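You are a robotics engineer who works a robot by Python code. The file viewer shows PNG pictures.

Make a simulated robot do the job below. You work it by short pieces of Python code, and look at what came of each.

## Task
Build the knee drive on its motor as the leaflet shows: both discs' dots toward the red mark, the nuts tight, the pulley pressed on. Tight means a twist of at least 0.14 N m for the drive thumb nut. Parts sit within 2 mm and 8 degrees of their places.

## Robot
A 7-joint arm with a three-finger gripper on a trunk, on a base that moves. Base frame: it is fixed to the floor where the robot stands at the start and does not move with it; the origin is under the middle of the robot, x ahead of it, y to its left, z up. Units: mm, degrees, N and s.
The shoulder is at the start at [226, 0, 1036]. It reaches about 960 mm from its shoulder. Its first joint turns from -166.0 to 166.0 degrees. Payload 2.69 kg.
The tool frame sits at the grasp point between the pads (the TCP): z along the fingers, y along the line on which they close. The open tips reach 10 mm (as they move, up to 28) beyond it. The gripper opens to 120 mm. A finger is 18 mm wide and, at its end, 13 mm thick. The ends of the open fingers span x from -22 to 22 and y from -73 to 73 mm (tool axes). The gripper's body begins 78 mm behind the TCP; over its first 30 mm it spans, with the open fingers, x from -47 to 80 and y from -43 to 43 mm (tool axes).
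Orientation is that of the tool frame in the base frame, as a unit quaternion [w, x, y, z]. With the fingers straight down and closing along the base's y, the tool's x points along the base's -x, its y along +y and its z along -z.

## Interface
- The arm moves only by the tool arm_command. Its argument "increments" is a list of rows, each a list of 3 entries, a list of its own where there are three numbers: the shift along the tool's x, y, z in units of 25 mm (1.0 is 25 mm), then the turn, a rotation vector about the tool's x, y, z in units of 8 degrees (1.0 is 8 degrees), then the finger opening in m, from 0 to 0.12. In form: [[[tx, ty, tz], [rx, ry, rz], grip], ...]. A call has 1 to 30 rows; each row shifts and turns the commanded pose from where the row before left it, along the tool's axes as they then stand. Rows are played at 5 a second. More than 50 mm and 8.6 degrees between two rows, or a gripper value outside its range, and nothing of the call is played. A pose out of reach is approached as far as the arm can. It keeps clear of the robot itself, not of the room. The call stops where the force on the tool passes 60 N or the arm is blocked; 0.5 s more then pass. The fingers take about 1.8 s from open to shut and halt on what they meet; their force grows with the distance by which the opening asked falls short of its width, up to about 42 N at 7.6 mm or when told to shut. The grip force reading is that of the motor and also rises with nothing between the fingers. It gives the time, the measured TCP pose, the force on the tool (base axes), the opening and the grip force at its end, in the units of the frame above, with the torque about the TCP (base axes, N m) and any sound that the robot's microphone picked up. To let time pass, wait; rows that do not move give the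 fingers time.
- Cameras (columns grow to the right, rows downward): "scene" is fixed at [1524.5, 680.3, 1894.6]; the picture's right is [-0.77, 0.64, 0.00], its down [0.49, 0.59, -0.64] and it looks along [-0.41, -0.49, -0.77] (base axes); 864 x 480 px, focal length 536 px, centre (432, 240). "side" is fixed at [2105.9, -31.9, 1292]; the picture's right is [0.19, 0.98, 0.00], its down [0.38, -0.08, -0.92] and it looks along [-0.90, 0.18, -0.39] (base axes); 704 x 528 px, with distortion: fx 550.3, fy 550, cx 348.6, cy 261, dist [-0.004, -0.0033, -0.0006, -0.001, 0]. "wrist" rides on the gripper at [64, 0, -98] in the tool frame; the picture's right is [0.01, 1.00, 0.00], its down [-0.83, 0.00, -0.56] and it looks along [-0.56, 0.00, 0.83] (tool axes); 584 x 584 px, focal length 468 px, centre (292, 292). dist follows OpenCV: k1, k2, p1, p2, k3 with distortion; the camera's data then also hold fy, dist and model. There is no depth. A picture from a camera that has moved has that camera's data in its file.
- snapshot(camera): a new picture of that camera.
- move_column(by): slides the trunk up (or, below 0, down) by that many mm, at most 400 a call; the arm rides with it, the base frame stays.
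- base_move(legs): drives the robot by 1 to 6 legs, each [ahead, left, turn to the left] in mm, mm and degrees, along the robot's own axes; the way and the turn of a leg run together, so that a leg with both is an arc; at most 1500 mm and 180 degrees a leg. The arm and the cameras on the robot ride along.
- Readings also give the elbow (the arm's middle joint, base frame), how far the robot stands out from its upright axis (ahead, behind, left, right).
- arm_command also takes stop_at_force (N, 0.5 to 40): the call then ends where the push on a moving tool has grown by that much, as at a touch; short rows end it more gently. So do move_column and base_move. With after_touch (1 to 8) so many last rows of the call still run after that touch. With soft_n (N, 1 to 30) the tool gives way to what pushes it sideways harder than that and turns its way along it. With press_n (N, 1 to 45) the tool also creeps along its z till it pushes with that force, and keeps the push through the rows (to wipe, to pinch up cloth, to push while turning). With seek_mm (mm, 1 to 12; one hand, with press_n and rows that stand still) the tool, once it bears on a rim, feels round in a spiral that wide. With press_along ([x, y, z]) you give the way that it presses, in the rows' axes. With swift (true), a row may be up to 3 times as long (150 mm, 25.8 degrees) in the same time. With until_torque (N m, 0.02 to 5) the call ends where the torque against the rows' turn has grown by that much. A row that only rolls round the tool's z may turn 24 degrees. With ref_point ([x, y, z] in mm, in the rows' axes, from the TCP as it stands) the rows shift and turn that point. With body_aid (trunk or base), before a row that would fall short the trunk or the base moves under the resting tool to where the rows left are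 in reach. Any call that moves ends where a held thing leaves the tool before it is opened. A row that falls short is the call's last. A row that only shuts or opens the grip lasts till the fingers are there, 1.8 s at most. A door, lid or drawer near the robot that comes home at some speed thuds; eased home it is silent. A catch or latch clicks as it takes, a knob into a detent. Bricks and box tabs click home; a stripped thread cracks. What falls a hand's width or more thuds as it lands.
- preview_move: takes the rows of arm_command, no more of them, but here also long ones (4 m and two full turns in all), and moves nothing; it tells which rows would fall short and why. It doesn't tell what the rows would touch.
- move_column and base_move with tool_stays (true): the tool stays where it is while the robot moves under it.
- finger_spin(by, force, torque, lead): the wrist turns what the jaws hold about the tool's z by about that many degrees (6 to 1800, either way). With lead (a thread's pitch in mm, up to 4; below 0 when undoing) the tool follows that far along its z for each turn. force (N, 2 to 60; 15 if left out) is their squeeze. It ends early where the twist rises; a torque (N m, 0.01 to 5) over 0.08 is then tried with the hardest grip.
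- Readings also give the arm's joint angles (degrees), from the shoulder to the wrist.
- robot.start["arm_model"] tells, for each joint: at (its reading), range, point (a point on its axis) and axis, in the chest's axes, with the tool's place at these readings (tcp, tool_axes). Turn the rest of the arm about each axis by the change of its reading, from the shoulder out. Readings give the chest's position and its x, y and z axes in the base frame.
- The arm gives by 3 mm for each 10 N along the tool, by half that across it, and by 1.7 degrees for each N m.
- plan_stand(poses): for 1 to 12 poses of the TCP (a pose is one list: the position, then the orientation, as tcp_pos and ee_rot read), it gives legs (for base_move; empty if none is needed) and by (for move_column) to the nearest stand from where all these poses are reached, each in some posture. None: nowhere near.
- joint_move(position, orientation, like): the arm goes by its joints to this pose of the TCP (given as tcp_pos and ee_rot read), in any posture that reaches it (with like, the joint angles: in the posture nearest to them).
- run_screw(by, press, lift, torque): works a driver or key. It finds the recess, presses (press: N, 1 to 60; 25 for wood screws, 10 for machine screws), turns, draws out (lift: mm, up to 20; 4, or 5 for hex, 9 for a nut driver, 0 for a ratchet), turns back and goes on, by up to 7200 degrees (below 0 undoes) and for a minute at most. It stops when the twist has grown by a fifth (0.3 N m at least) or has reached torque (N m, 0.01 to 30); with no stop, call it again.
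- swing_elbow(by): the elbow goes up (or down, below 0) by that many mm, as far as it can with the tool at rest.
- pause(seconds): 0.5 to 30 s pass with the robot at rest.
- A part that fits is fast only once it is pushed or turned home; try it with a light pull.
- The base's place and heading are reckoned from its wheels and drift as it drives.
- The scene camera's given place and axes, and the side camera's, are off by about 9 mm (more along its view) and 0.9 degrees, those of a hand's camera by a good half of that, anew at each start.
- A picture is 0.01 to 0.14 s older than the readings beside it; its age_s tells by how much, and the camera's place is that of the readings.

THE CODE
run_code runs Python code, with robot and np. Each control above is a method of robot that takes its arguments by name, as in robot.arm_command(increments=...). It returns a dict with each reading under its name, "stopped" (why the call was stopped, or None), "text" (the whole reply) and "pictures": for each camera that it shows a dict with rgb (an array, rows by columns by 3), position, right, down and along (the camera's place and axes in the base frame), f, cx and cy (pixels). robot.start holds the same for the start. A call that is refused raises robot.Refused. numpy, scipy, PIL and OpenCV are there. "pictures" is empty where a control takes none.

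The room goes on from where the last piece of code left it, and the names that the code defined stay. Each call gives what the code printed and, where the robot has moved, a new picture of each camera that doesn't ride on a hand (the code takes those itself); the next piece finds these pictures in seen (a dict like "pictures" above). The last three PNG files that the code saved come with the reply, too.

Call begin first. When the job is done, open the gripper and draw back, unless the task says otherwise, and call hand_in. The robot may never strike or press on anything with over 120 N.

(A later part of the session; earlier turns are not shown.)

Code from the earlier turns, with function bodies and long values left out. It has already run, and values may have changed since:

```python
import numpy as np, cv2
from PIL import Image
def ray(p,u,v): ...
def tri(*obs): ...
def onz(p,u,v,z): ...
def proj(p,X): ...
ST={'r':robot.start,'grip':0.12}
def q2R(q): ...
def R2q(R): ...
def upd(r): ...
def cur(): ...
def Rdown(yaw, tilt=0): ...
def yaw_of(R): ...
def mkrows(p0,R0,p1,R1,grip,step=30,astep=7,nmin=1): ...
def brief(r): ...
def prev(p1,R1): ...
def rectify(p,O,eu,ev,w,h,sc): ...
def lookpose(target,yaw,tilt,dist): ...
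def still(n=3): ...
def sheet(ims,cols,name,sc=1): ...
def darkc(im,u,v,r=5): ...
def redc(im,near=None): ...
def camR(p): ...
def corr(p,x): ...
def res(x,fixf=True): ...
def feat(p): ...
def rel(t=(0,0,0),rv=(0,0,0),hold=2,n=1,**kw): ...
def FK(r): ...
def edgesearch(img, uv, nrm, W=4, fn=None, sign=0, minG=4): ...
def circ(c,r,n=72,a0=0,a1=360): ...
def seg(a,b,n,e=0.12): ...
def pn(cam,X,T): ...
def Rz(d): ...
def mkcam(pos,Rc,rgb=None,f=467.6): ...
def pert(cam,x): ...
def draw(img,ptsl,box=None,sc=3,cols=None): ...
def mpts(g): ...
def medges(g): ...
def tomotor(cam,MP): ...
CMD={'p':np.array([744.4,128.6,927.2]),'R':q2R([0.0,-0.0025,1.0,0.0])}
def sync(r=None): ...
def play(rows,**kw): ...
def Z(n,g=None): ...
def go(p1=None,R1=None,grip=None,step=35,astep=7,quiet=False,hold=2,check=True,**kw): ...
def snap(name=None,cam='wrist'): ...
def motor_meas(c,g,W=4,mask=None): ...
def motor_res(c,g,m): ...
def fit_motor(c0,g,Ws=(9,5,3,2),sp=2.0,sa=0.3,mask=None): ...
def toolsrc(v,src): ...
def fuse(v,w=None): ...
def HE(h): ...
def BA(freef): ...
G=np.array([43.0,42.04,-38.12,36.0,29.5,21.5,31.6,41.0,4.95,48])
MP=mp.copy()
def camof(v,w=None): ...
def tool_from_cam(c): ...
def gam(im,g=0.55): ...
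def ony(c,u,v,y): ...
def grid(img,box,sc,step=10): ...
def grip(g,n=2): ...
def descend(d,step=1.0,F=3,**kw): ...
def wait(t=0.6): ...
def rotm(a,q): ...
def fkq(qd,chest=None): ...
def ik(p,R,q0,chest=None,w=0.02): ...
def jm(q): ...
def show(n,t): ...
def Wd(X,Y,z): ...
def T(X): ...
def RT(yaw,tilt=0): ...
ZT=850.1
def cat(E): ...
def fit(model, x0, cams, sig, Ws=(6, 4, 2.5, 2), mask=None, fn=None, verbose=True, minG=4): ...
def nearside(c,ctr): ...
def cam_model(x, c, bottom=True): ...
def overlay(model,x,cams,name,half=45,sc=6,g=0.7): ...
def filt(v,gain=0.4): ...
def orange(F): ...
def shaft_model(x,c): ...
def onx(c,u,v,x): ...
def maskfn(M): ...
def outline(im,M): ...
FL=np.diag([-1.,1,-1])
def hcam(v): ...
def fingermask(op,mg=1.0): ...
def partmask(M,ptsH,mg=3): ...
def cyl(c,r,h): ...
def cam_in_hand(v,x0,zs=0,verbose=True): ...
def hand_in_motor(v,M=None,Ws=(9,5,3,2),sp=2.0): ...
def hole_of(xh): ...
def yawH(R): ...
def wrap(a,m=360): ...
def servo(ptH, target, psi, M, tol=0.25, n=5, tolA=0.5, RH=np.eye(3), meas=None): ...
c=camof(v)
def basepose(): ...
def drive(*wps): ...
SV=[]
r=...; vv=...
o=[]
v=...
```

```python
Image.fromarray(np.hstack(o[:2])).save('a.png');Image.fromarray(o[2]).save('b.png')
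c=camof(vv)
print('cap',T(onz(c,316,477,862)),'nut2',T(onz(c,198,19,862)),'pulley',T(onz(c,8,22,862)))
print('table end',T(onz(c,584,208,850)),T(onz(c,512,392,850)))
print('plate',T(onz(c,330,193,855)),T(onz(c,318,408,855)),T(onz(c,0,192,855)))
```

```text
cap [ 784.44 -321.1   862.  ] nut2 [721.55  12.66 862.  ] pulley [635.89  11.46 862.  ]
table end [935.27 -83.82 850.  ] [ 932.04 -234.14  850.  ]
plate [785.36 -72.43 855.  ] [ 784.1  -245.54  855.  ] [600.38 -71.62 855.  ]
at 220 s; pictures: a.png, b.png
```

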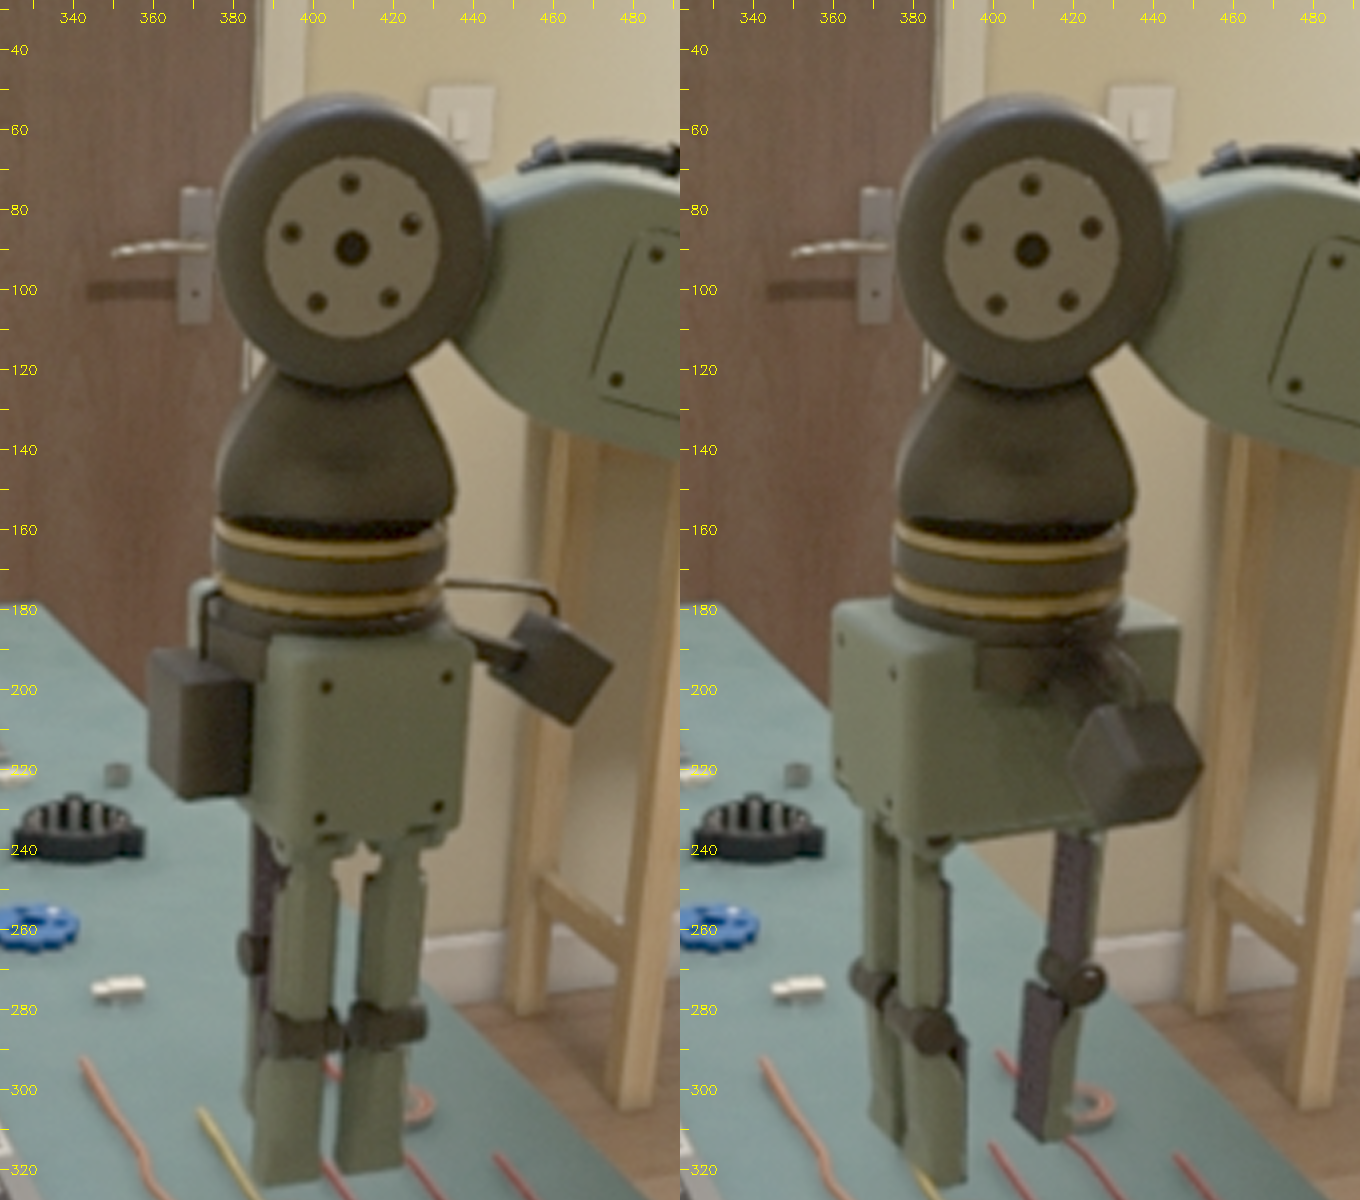

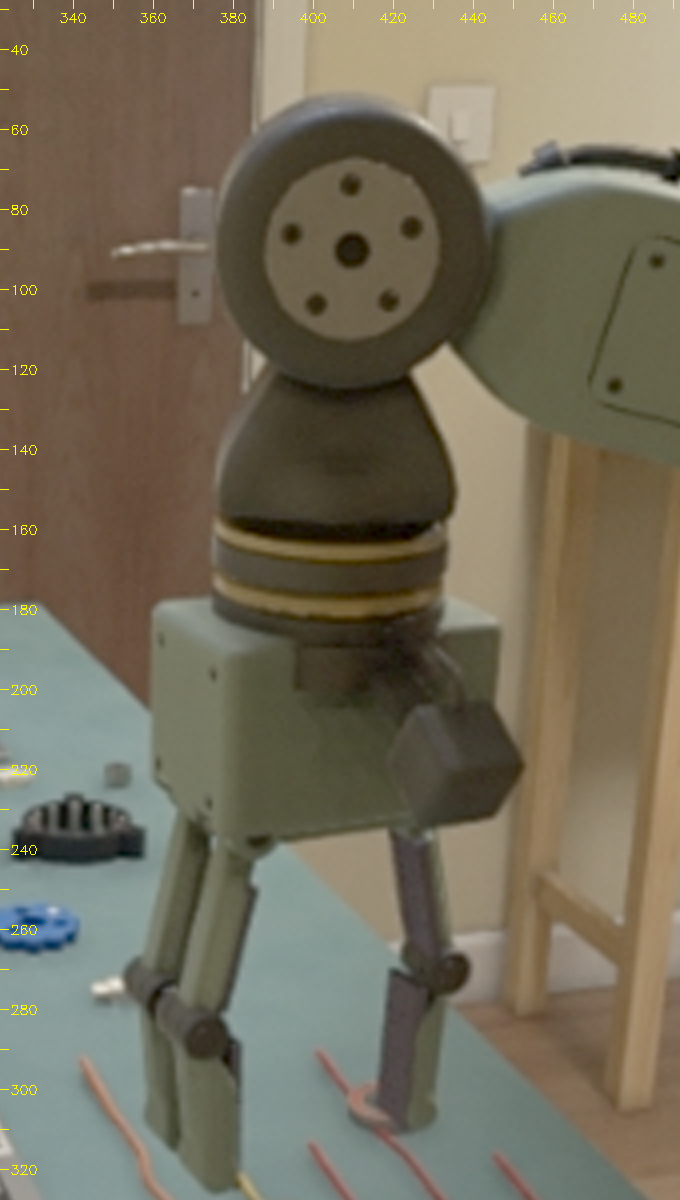

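```python
go(Wd(600,-20,1080),RT(-110,0),grip=0.12,quiet=True)
r=drive((480,520,-90))
r=go(Wd(45,25,1010),RT(-160,0));print(r['joint angles'],r['elbow'])
v=snap('a.png')
c=camof(v);print(proj(tomotor(c,MP),np.array(list(mpts(G).values()))),redc(v['rgb']))
```

```text
[[117.0, -46.0, 0.0], [0.0, 0.0, 1.0]]
t 224.3 p [1342.4, 33.2, 1079.7] yaw -104.0 z [0.003, -0.0, -1.0] F [-0.8, 0.0, -0.2] T [-0.02, -0.03, 0.01] open 119.9 gf 0.1 stop None
base (array([475.71, 516.51]), np.float64(-90.02496405928613))
t 228.0 p [814.5, 147.7, 1010.9] yaw -154.7 z [-0.002, 0.002, -1.0] F [-0.7, 0.0, -0.1] T [-0.03, 0.03, -0.01] open 119.9 gf 0.1 stop None
    ['mean force: [-0.91, -0.13, -0.41]', "joints allow a turn about the tool's z of: [210.0, -140.0]"]
[8.4, 112.5, 79.7, 91.9, -113.1, -98.7, -34.5] [1168.2, 123.8, 1176.9]
[[335.34 292.28]
 [212.8  253.37]
 [253.68 124.49]
 [393.6  177.37]
 [245.27 314.26]
 [287.5  206.61]
 [368.2  297.4 ]
 [300.13 267.28]] ((np.float64(206.07333333333332), np.float64(220.82666666666665)), np.int32(150))
at 228 s; pictures: scene, side, a.png
```

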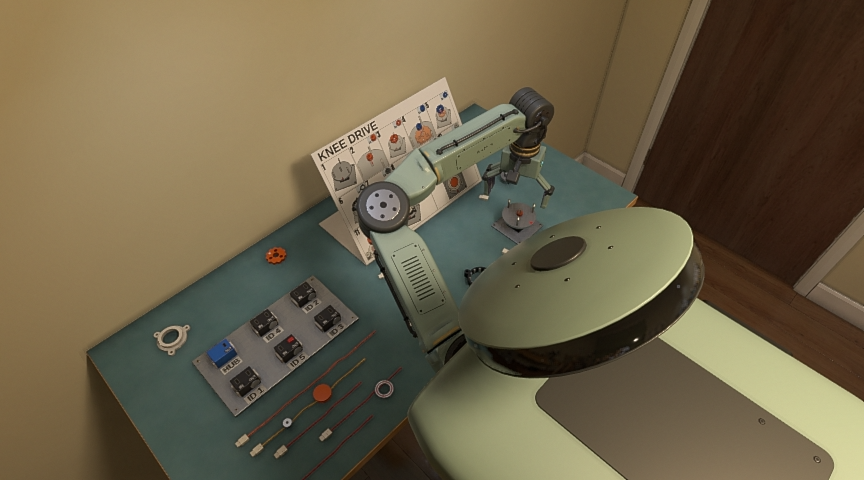

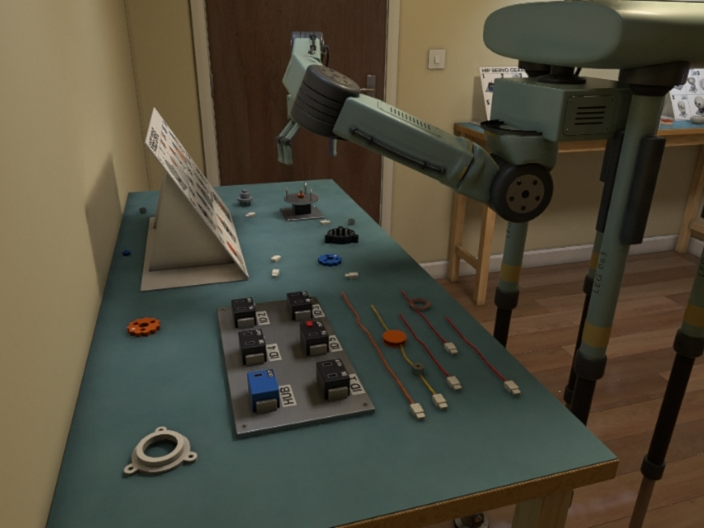

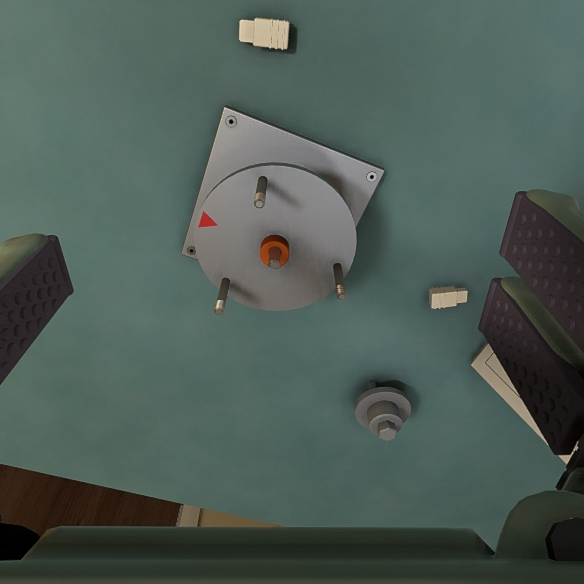

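```python
RED=np.array([0,(31.6+2*41)/3,0])
def reloc(v,M=None,usered=True):
    c=camof(v)
    if usered:
        uv,a=redc(v['rgb'],near=proj(tomotor(c,MP),RED));X=onz(c,*uv,MP[2]);MP[:2]=(X-Rz(MP[3])@RED)[:2]
    for it in range(2):
        c0=tomotor(c,MP);c1,x,m,q=fit_motor(c0,G,sp=3,sa=1.0,mask=None if M is None else maskfn(M))
        Rm=camR(c)@camR(c1).T;MP[3]=np.degrees(np.arctan2(Rm[1,0],Rm[0,0]))
        c1,x,m,q=fit_motor(tomotor(c,MP),G,sp=3,sa=0.08,mask=None if M is None else maskfn(M))
        o=c['position']-Rz(MP[3])@c1['position'];MP[:2]=o[:2]
    print('MP',MP,'z seen %.2f'%o[2],q,x)
reloc(v,fingermask(120,2))
go(Wd(15,5,960),RT(-175,0),quiet=True);v=snap();reloc(v,fingermask(120,2));print(basepose())
# ring and blue disc
RV=[];BV=[]
for yw,tl in ((-175,0),(-175,-28),(-110,0)):
    p1,R1=lookpose(Wd(197,47,862),yw+MP[3],tl,170);p1[2]=max(p1[2],912);go(p1+[0,0,30],R1,quiet=True);go(p1,R1,quiet=True);RV.append(snap())
for yw,tl in ((-110,0),(-150,-28),(-175,0)):
    p1,R1=lookpose(Wd(312,-8,858),yw+MP[3],tl,160);p1[2]=max(p1[2],905);go(p1+[0,0,30],R1,quiet=True);go(p1,R1,quiet=True);BV.append(snap())
sheet([v['rgb'] for v in RV+BV],3,'a.png')
```

```text
MP [767.32 131.63 894.18   4.38] z seen 894.13 (101, 104, 'CD') [ 0.01 -0.    0.05  0.01 -0.04  0.  ]
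MP [766.9  133.36 894.18   4.25] z seen 893.39 (103, 103, 'CD') [ 0.   -0.    0.78 -0.    0.01 -0.  ]
(array([470.37, 509.68]), np.float64(-89.05050276551466))
at 245 s; pictures: scene, side, a.png
```

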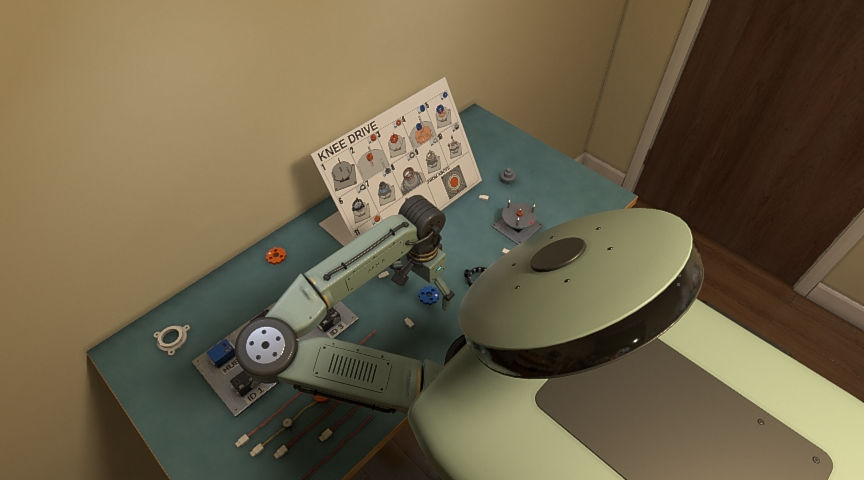

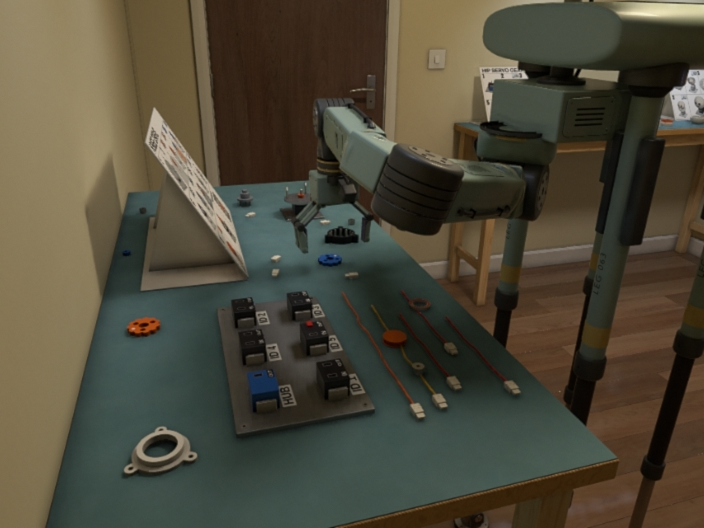

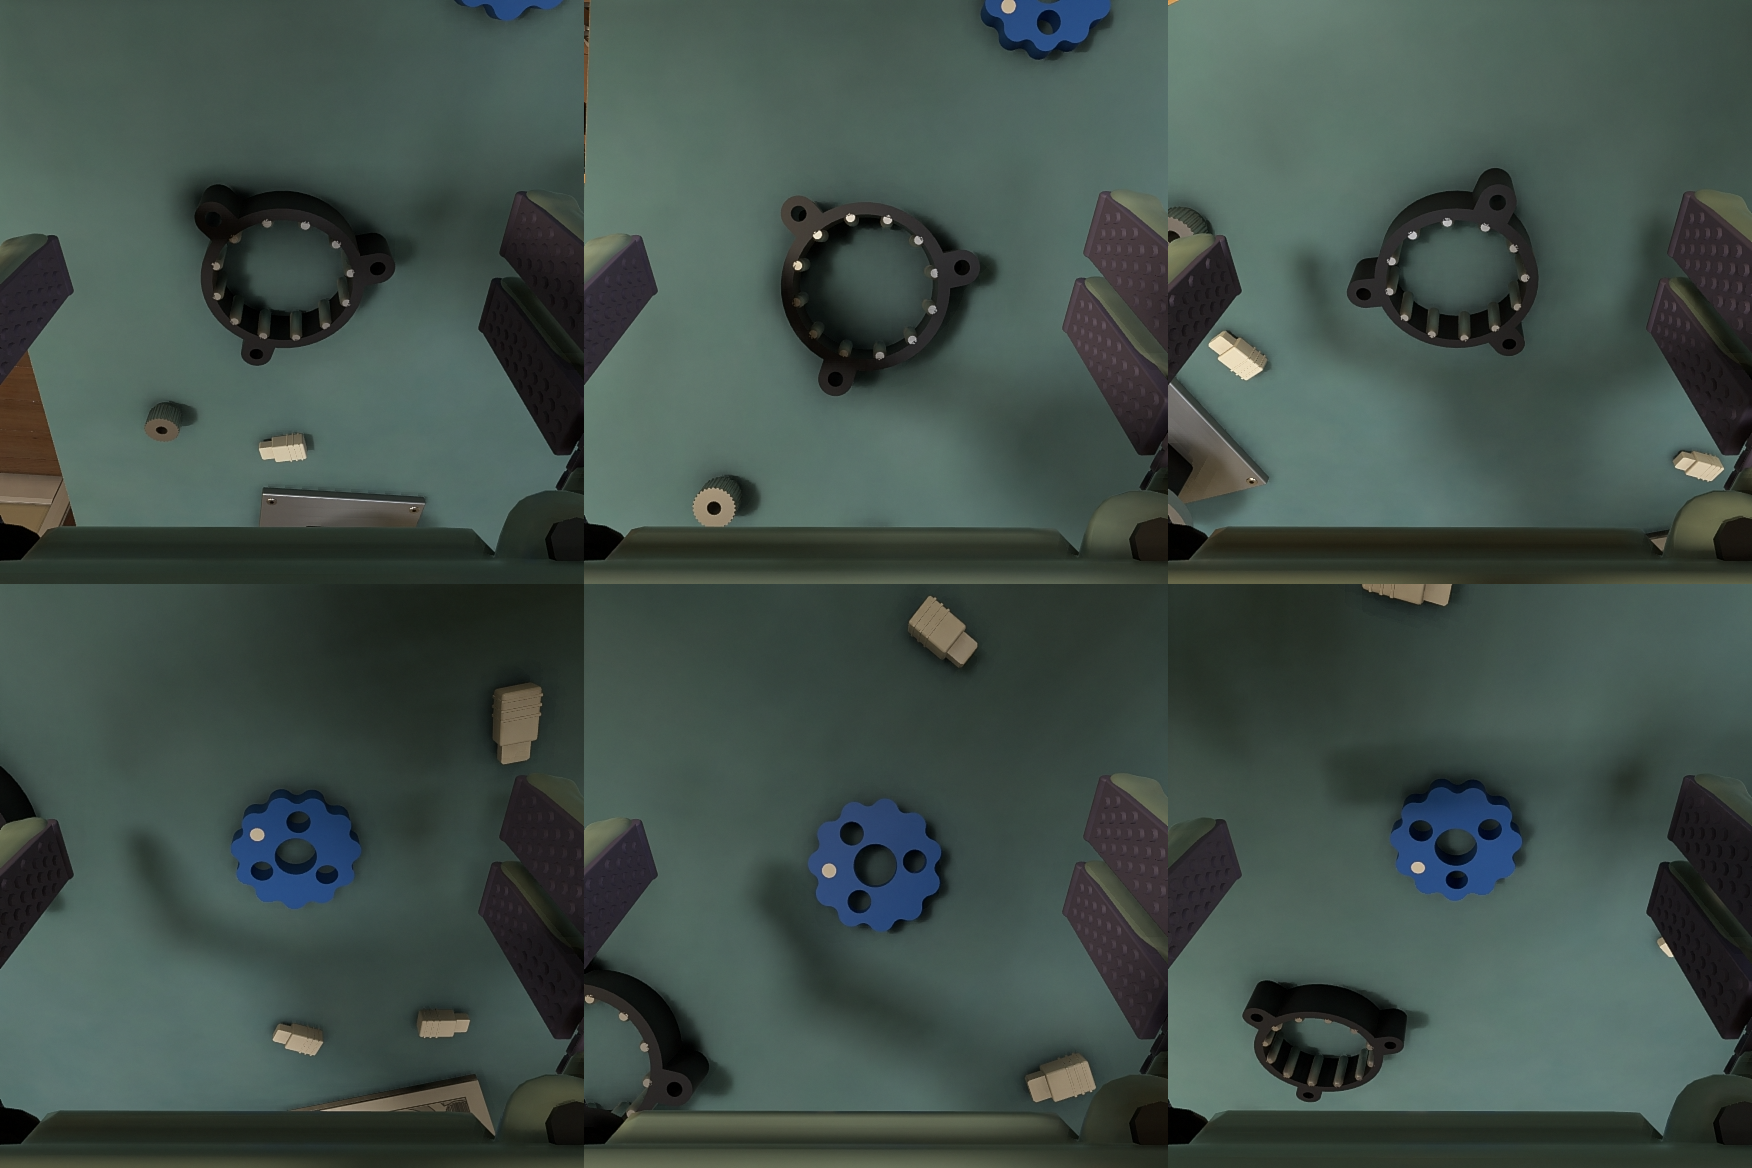

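```python
def tcam(v): # camera in table axes (z as world)
    c=camof(v);R=Rz(MP[3]);return mkcam(T(c['position']),R.T@camR(c),v['rgb'])
def topview(c,ctr,half=45,sc=10,g=0.7):
    return gam(rectify(c,np.array(ctr,float)+[-half,half,0],np.array([1.,0,0]),np.array([0,-1.,0]),2*half,2*half,sc),g)
bc=[tcam(v) for v in BV];rc=[tcam(v) for v in RV]
print(tri((bc[0],257,251),(bc[1],245,287),(bc[2],249,284)))
print(tri((rc[0],378,268),(rc[1],378,267),(rc[2],340,344)))
C=onz(bc[1],291,281,858);print(C);C2=onz(rc[1],281,285,868);print(C2)
Image.fromarray(np.hstack([topview(bc[1],C),topview(rc[1],C2,g=0.45)])).save('a.png')
```

```text
(array([305.08,   5.07, 858.79]), [0.35, 0.58, 0.48])
(array([208.65,  13.23, 866.88]), [0.35, 0.38, 0.18])
[315.52  -8.87 858.  ]
[199.07  48.06 868.  ]
at 245 s; pictures: a.png
```

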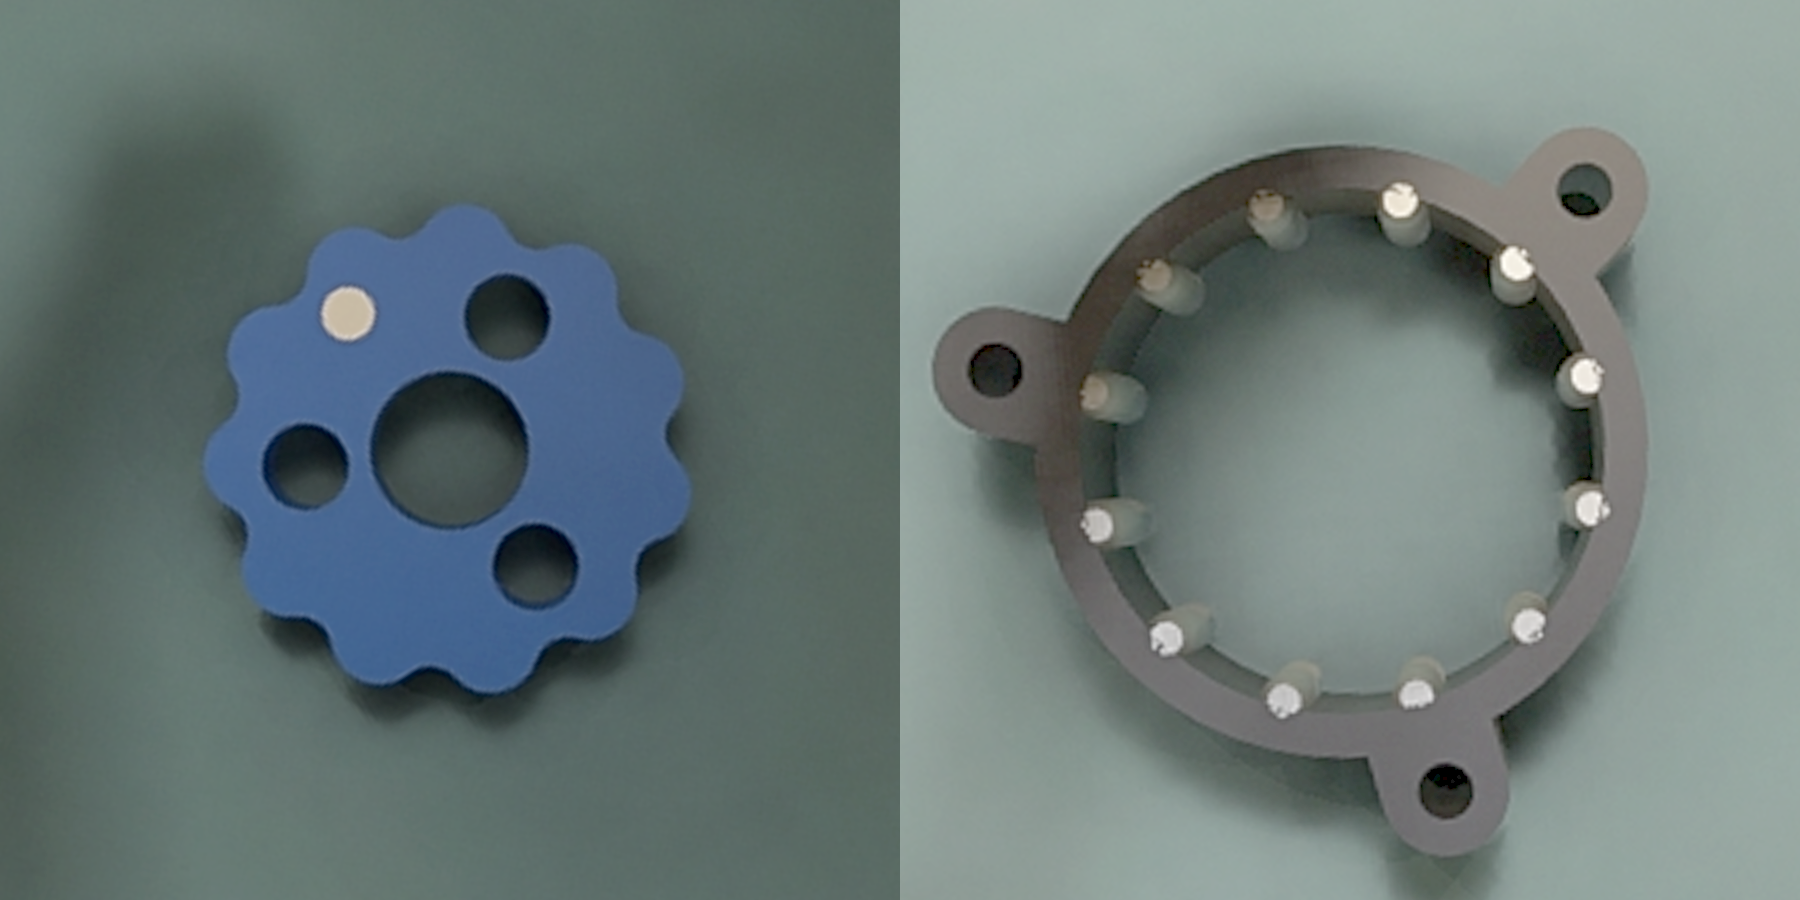

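```python
def disc_pts(x,sgn,n=132):
    cx,cy,z,a,r0,a1,a2,a3=x[:8];th=np.linspace(0,2*np.pi,n,endpoint=False);ph=th+np.radians(a+sgn*90)
    r=r0-a1*np.cos(11*th)-a2*np.cos(22*th)-a3*np.cos(33*th);dr=11*a1*np.sin(11*th)+22*a2*np.sin(22*th)+33*a3*np.sin(33*th)
    X=np.stack([cx+r*np.cos(ph),cy+r*np.sin(ph),z+0*th],1);Tg=np.stack([dr*np.cos(ph)-r*np.sin(ph),dr*np.sin(ph)+r*np.cos(ph),0*th],1)
    return X,Tg/np.linalg.norm(Tg,axis=1)[:,None]
def pol(r,a): return np.array([r*np.cos(np.radians(a)),r*np.sin(np.radians(a)),0])
def disc_model_s(sgn,centre=True):
    def f(x,c):
        cx,cy,z,a,r0,a1,a2,a3,rcn,Rh,rh,Rd,rd=x;C=np.array([cx,cy,z])
        E=[disc_pts(x,sgn)]+([circ(C,rcn,30)] if centre else [])+[circ(C+pol(Rh,a+k),rh,18) for k in (60,180,300)]+[circ(C+pol(Rd,a),rd,14)]
        return cat(E)
    return f
blue_model=disc_model_s(-1);orange_model=disc_model_s(1)
for c in bc:
    xb=fit(blue_model,[C[0],C[1],858,126.9,23.3,1.35,0.2,0,7.9,14.5,4.3,17,2.75],[c],[2,2,0,3,1,1,.5,.5,1,1,1,1,1],Ws=(4,3,2,1.5))
xb=fit(blue_model,[C[0],C[1],858,126.9,23.3,1.35,0.2,0,7.9,14.5,4.3,17,2.75],[bc[1]],[2,2,0,3,1,1,.5,.5,1,1,1,1,1],Ws=(4,3,2,1.5))
overlay(blue_model,xb,[bc[1]],'a.png',80,5)
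def ring_model(x,c,pins=True):
    cx,cy,z,a,Ro,Re,re,rh,Rp,rp,Ri=x;C=np.array([cx,cy,z]);E=[]
    for k in (0,120,240):
        E+=[circ(C,Ro,18,a+k+16,a+k+104),circ(C+pol(Re,a+k),re,14,a+k-85,a+k+85),circ(C+pol(Re,a+k),rh,14)]
    if pins:
        for k in range(12): E+=[circ(C+pol(Rp,a+30*k),rp,8),circ(C,Ri,3,a+30*k+9,a+30*k+21)]
    return cat(E)
def gcam(c,g=0.5): d=dict(c);d['rgb']=gam(c['rgb'],g);return d
for c in rc:
    xr=fit(ring_model,[C2[0],C2[1],867,47,30.6,36,6.3,2.8,25.5,1.6,26.3],[gcam(c)],[2,2,0,3,1,1,1,1,1,1,1],Ws=(4,3,2,1.5),minG=2.5)
xr=fit(ring_model,[C2[0],C2[1],867,47,30.6,36,6.3,2.8,25.5,1.6,26.3],[gcam(rc[1])],[2,2,0,3,1,1,1,1,1,1,1],Ws=(4,3,2,1.5),minG=2.5)
overlay(ring_model,xr,[rc[1]],'b.png',110,4,0.45)
Image.fromarray(draw(gam(BV[2]['rgb'],.4),[],(60,385,250,525),7)).save('c.png')
for d in np.arange(-3,3.1,0.5):
    X,_=disc_pts([1.5,0,0,90+d]+list(xb[4:8]),-1,2200)
    print(d,round(min(np.linalg.norm(X-pol(xr[8],30*k),axis=1).min() for k in range(12)),2),end='; ')
```

```text
fit [315.2   -8.22 858.   126.48  23.14   1.49   0.17  -0.05   7.9   14.41   4.3   16.9    2.63] inl 230 / 230 of 230 med 0.06 px
fit [315.42  -8.88 858.   126.51  23.28   1.51   0.17  -0.05   7.94  14.49   4.31  17.04   2.62] inl 230 / 230 of 230 med 0.06 px
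fit [314.64  -8.32 858.   126.56  23.12   1.49   0.18  -0.04   7.89  14.41   4.29  16.94   2.63] inl 230 / 230 of 230 med 0.06 px
fit [315.42  -8.88 858.   126.51  23.28   1.51   0.17  -0.05   7.94  14.49   4.31  17.04   2.62] inl 230 / 230 of 230 med 0.06 px
fit [198.33  47.5  867.    46.95  30.81  35.82   6.43   2.74  25.82   1.59  26.48] inl 252 / 269 of 270 med 0.11 px
fit [198.15  48.03 867.    46.95  30.78  35.83   6.41   2.76  25.8    1.58  26.43] inl 260 / 267 of 270 med 0.09 px
fit [198.38  47.59 867.    47.01  30.79  35.81   6.44   2.75  25.81   1.6   26.44] inl 260 / 268 of 270 med 0.08 px
fit [198.15  48.03 867.    46.95  30.78  35.83   6.41   2.76  25.8    1.58  26.43] inl 260 / 267 of 270 med 0.09 px
-3.0 1.91; -2.5 2.04; -2.0 2.17; -1.5 2.29; -1.0 2.41; -0.5 2.53; 0.0 2.65; 0.5 2.53; 1.0 2.41; 1.5 2.29; 2.0 2.17; 2.5 2.04; 3.0 1.91;
at 245 s; pictures: a.png, b.png, c.png
```

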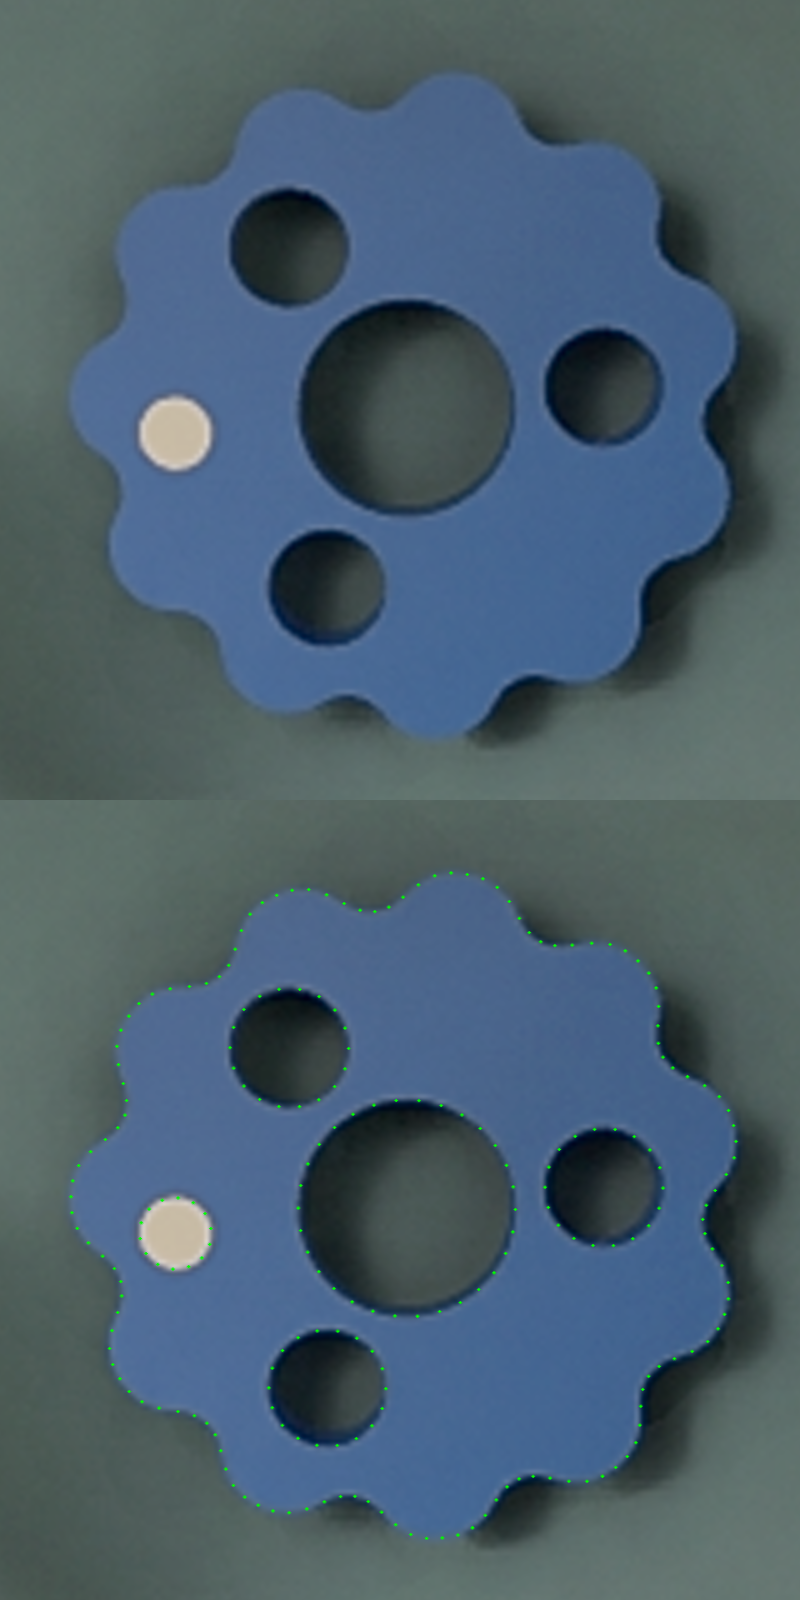

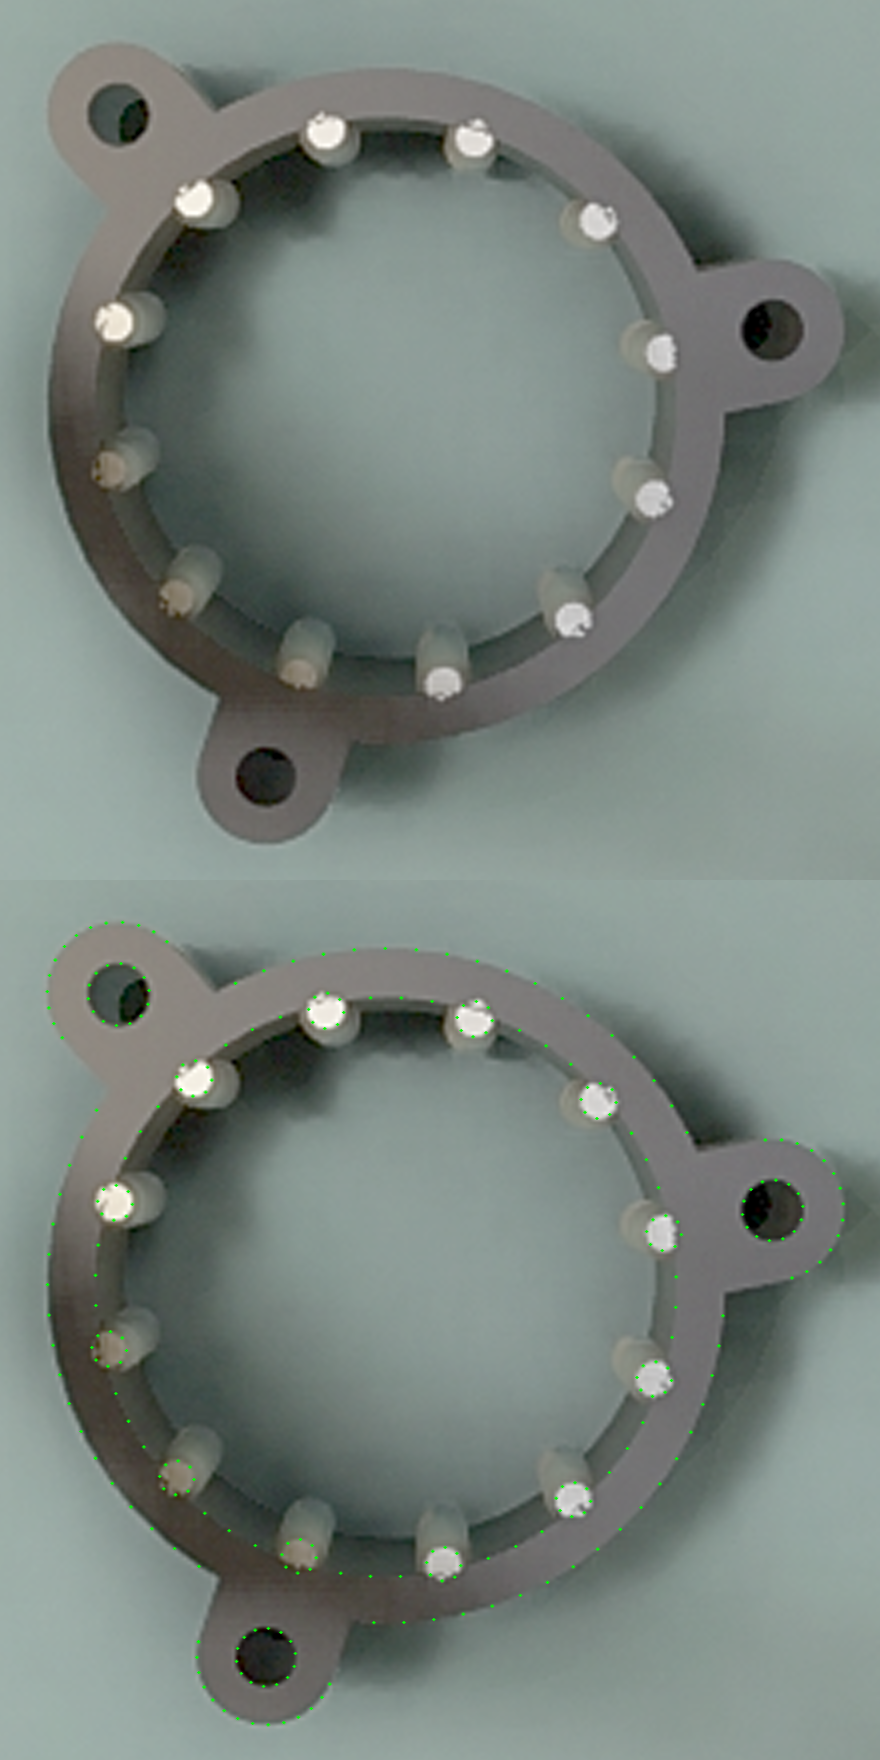

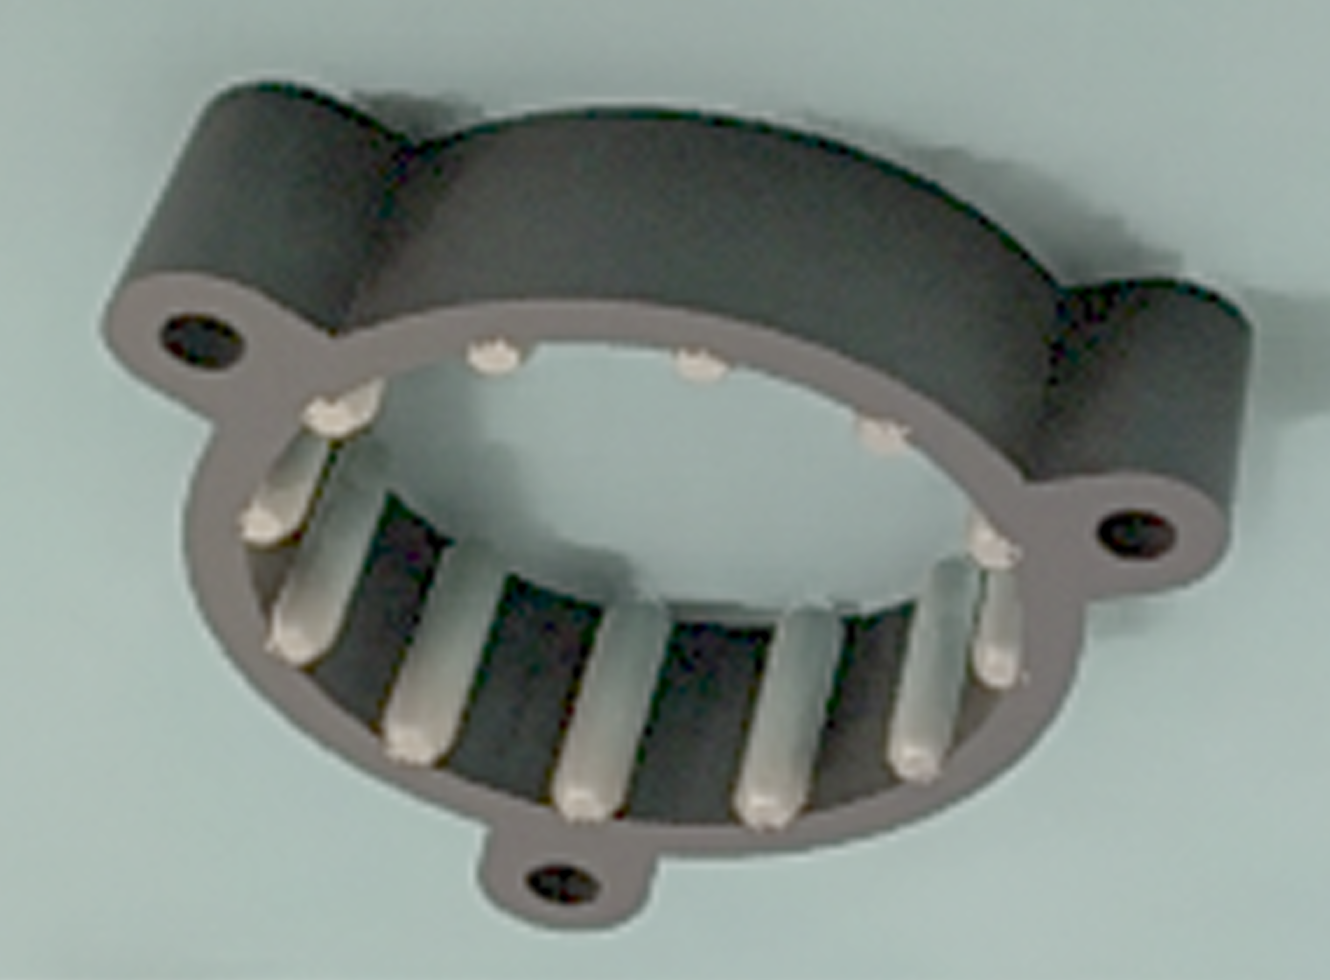

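```python
DP=[23.2,1.5,0.17,-0.05,7.92,14.45,4.3,17.0,2.63]
BLUE=np.array([315.1,-8.5,858,126.5]);RING=np.array([198.3,47.7,866.4,47.0])
go(Wd(400,-60,1000),RT(-130),quiet=True)
r=go(Wd(510,-335,940),RT(-90),grip=0.08);print(r['joint angles'],r['elbow'])
v=snap('a.png');print(filt(v));c=tcam(v)
def blobs(im,m,amin=20):
    n,lab,st,cen=cv2.connectedComponentsWithStats(m.astype(np.uint8));return [(cen[i],st[i,4]) for i in range(1,n) if st[i,4]>=amin]
def find_disc(c,z,colour):
    F=c['rgb'].astype(float)
    m=(F[...,0]>1.7*F[...,1])&(F[...,0]>50) if colour=='o' else (F[...,2]>1.35*F[...,1])&(F[...,2]>2*F[...,0])&(F[...,2]>40)
    n,lab,st,cen=cv2.connectedComponentsWithStats(m.astype(np.uint8));k=1+np.argmax(st[1:,4]);hull=np.zeros((584,584),np.uint8)
    cv2.fillConvexPoly(hull,cv2.convexHull(np.argwhere(lab==k)[:,::-1].astype(np.int32)),1)
    yy,xx=np.nonzero(hull);P=np.array([onz(c,u,w,z-3) for u,w in zip(xx[::7],yy[::7])]);wgt=np.linalg.norm(P-c['position'],axis=1)**3;C=np.average(P,0,wgt)
    mm=(F.min(2)*(cv2.erode(hull,np.ones((9,9),np.uint8))>0)*(F[...,0]>F[...,1]));mm=cv2.blur(mm,(5,5));w,u=np.unravel_index(mm.argmax(),mm.shape)
    (cu,cv_),_=min(blobs(F,mm>mm.max()*0.7,5),key=lambda b:np.hypot(b[0][0]-u,b[0][1]-w))
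    d=onz(c,cu,cv_,z)-C;return [C[0],C[1],z,np.degrees(np.arctan2(d[1],d[0]))]
x0=find_disc(c,858,'o');print(x0)
xd=fit(orange_model,x0+DP,[c],[3,3,2,6]+[0]*9,Ws=(6,4,2,1.5),mask=maskfn(fingermask(80)))
overlay(orange_model,xd,[c],'b.png',75,4)
```

```text
t 248.9 p [1300.2, -164.5, 939.1] yaw -85.8 z [0.0, -0.003, -1.0] F [-0.7, 0.1, 0.7] T [-0.02, -0.03, 0.0] open 80.0 gf 0.0 stop None
    ['mean force: [0.23, -1.01, 0.14]', "joints allow a turn about the tool's z of: [200.0, -150.0]"]
[-37.3, 104.7, 88.4, 68.2, -103.0, -96.8, -31.2] [1433.1, 168.7, 1122.2]
(array([-0.01, -0.23, -0.19]), array([-0.12, -0.06, -0.02]))
[np.float64(498.027667448944), np.float64(-358.48960008361183), 858, np.float64(-62.04383344114563)]
fit [ 498.17 -358.5   857.66  -62.71   23.2     1.5     0.17   -0.05    7.92   14.45    4.3    17.      2.63] inl 230 / 230 of 230 med 0.08 px
at 249 s; pictures: scene, side, a.png, b.png
```

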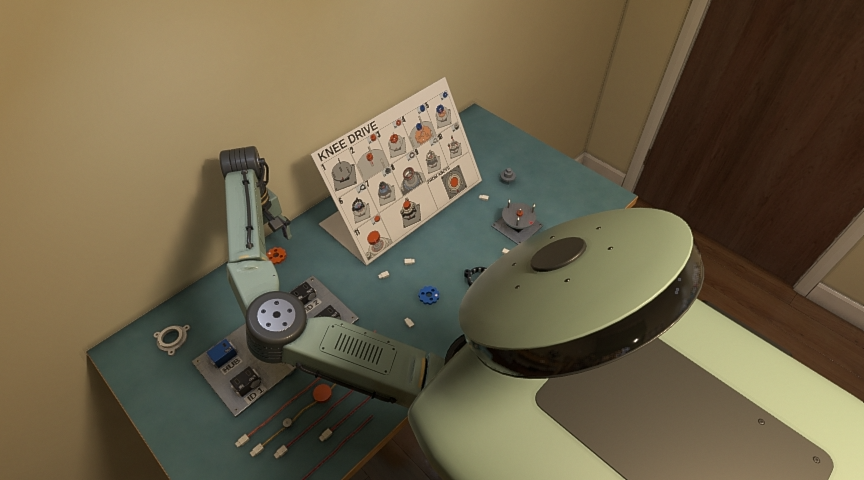

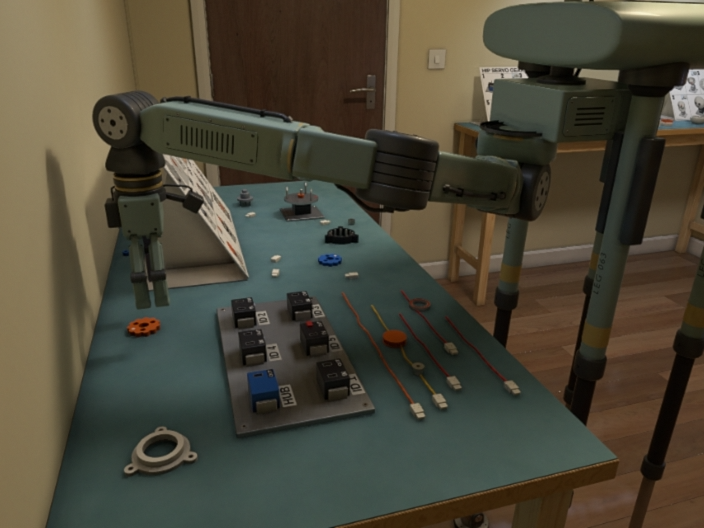

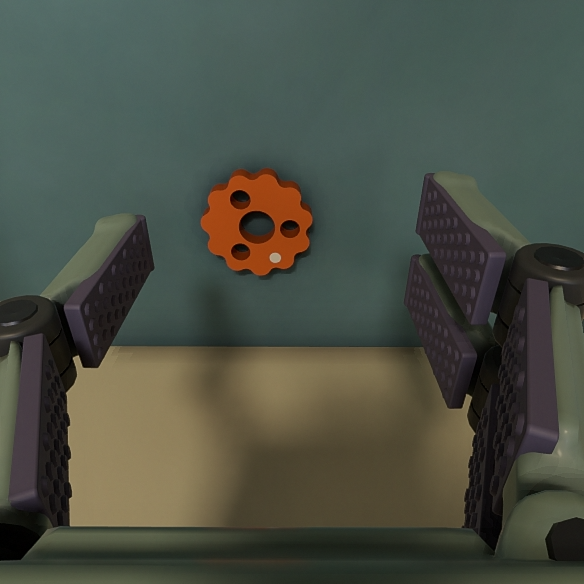

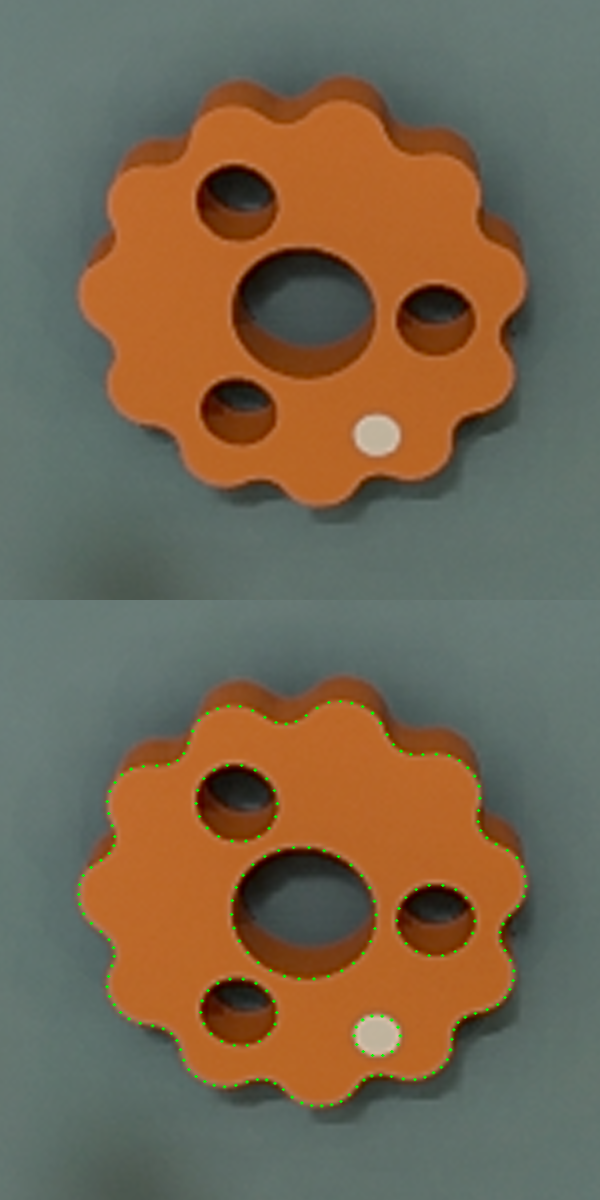

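```python
def h2t(v):
    p,R=fuse(v);return T(p),Rz(MP[3]).T@R@FL
def to_hand(x,v):
    p,R=h2t(v);c=R.T@(np.array(x[:3])-p);return [c[0],c[1],c[2],x[3]-yawH(R)]+list(x[4:])
def grasp_pose(x,want):
    psi=x[3]-want[2];c=np.array([x[0],x[1],0])-Rz(psi)@np.array([want[0],want[1],0]);return c[0],c[1],psi
def align(model,xT,want,npar,n=3,tol=0.35,tolA=0.4,sym=360,g=None,minG=4,zs=2,Ws=(6,4,2,1.5)):
    # move in the plane until the part reads as wanted (x,y,angle) in the hand
    xh=None
    for it in range(n+1):
        v=snap();c=hcam(v)
        if g: c=gcam(c,g)
        x0=to_hand(xT,v)
        xh=fit(model,x0,[c],[3,3,zs,4]+[0]*npar,Ws=Ws,mask=maskfn(fingermask(v['r']['opening'])),verbose=False,minG=minG)
        e=np.array([xh[0]-want[0],xh[1]-want[1]]);ea=wrap(xh[3]-want[2],sym) if sym else 0;print('in hand',xh[:4],'e',e,round(ea,2))
        if (np.linalg.norm(e)<tol and abs(ea)<tolA) or it==n:break
        k=1 if np.linalg.norm(e)>1 else 0.6
        dp=CMD['R']@FL@np.array([e[0],e[1],0])*k;dR=Rz(ea)
        go(CMD['p']+dp+[0,0,2.5],dR@CMD['R'],quiet=True,hold=0,check=False);go(CMD['p']-[0,0,2.5],quiet=True,step=1.5,check=False,stop_at_force=4)
    return xh,v
def close_to(g,start=None,st=0.004,hold=5):
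    g0=ST['grip'];rows=[[[0,0,0],[0,0,0],float(x)] for x in np.arange(g0-st,g,-st)]
    r=play(rows+Z(hold,g));brief(r);return r
print('wall',onz(c,292,347,ZT))
X,Y,psi=grasp_pose(xd,(0.9,0,32.73));print(X,Y,psi)
go(Wd(X,Y,900),RT(psi),grip=0.06,quiet=True,step=15,stop_at_force=4)
go(Wd(X,Y,880),RT(psi),quiet=True,step=3,stop_at_force=4)
xh,v=align(orange_model,xd,(0.9,-0.3,32.73),9)
r=close_to(0.044)
vg=snap('a.png');xh=fit(orange_model,xh,[hcam(vg)],[3,3,2,4]+[0]*9,Ws=(6,4,2,1.5),mask=maskfn(fingermask(vg['r']['opening'])))
```

```text
wall [ 514.09 -432.83  850.1 ]
498.256902542372 -357.6014998117355 -95.44281789167204
in hand [  1.07   0.88 -21.48  32.53] e [0.17 1.18] -0.2
in hand [  1.26  -0.95 -21.69  33.01] e [ 0.36 -0.65] 0.28
in hand [  0.5   -0.29 -21.63  32.52] e [-0.4   0.01] -0.21
in hand [  0.63  -0.24 -21.59  33.03] e [-0.27  0.06] 0.3
t 259.9 p [1291.0, -187.3, 880.7] yaw -91.5 z [-0.001, 0.001, -1.0] F [-0.6, 0.2, 1.0] T [0.0, 0.02, 0.01] open 48.6 gf 18.2 stop None
    ['mean force: [-0.15, 0.14, 0.15]', "joints allow a turn about the tool's z of: [190.0, -150.0]"]
fit [  0.59   0.63 -21.62  33.01  23.2    1.5    0.17  -0.05   7.92  14.45   4.3   17.     2.63] inl 209 / 209 of 230 med 0.08 px
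at 260 s; pictures: scene, side, a.png
```

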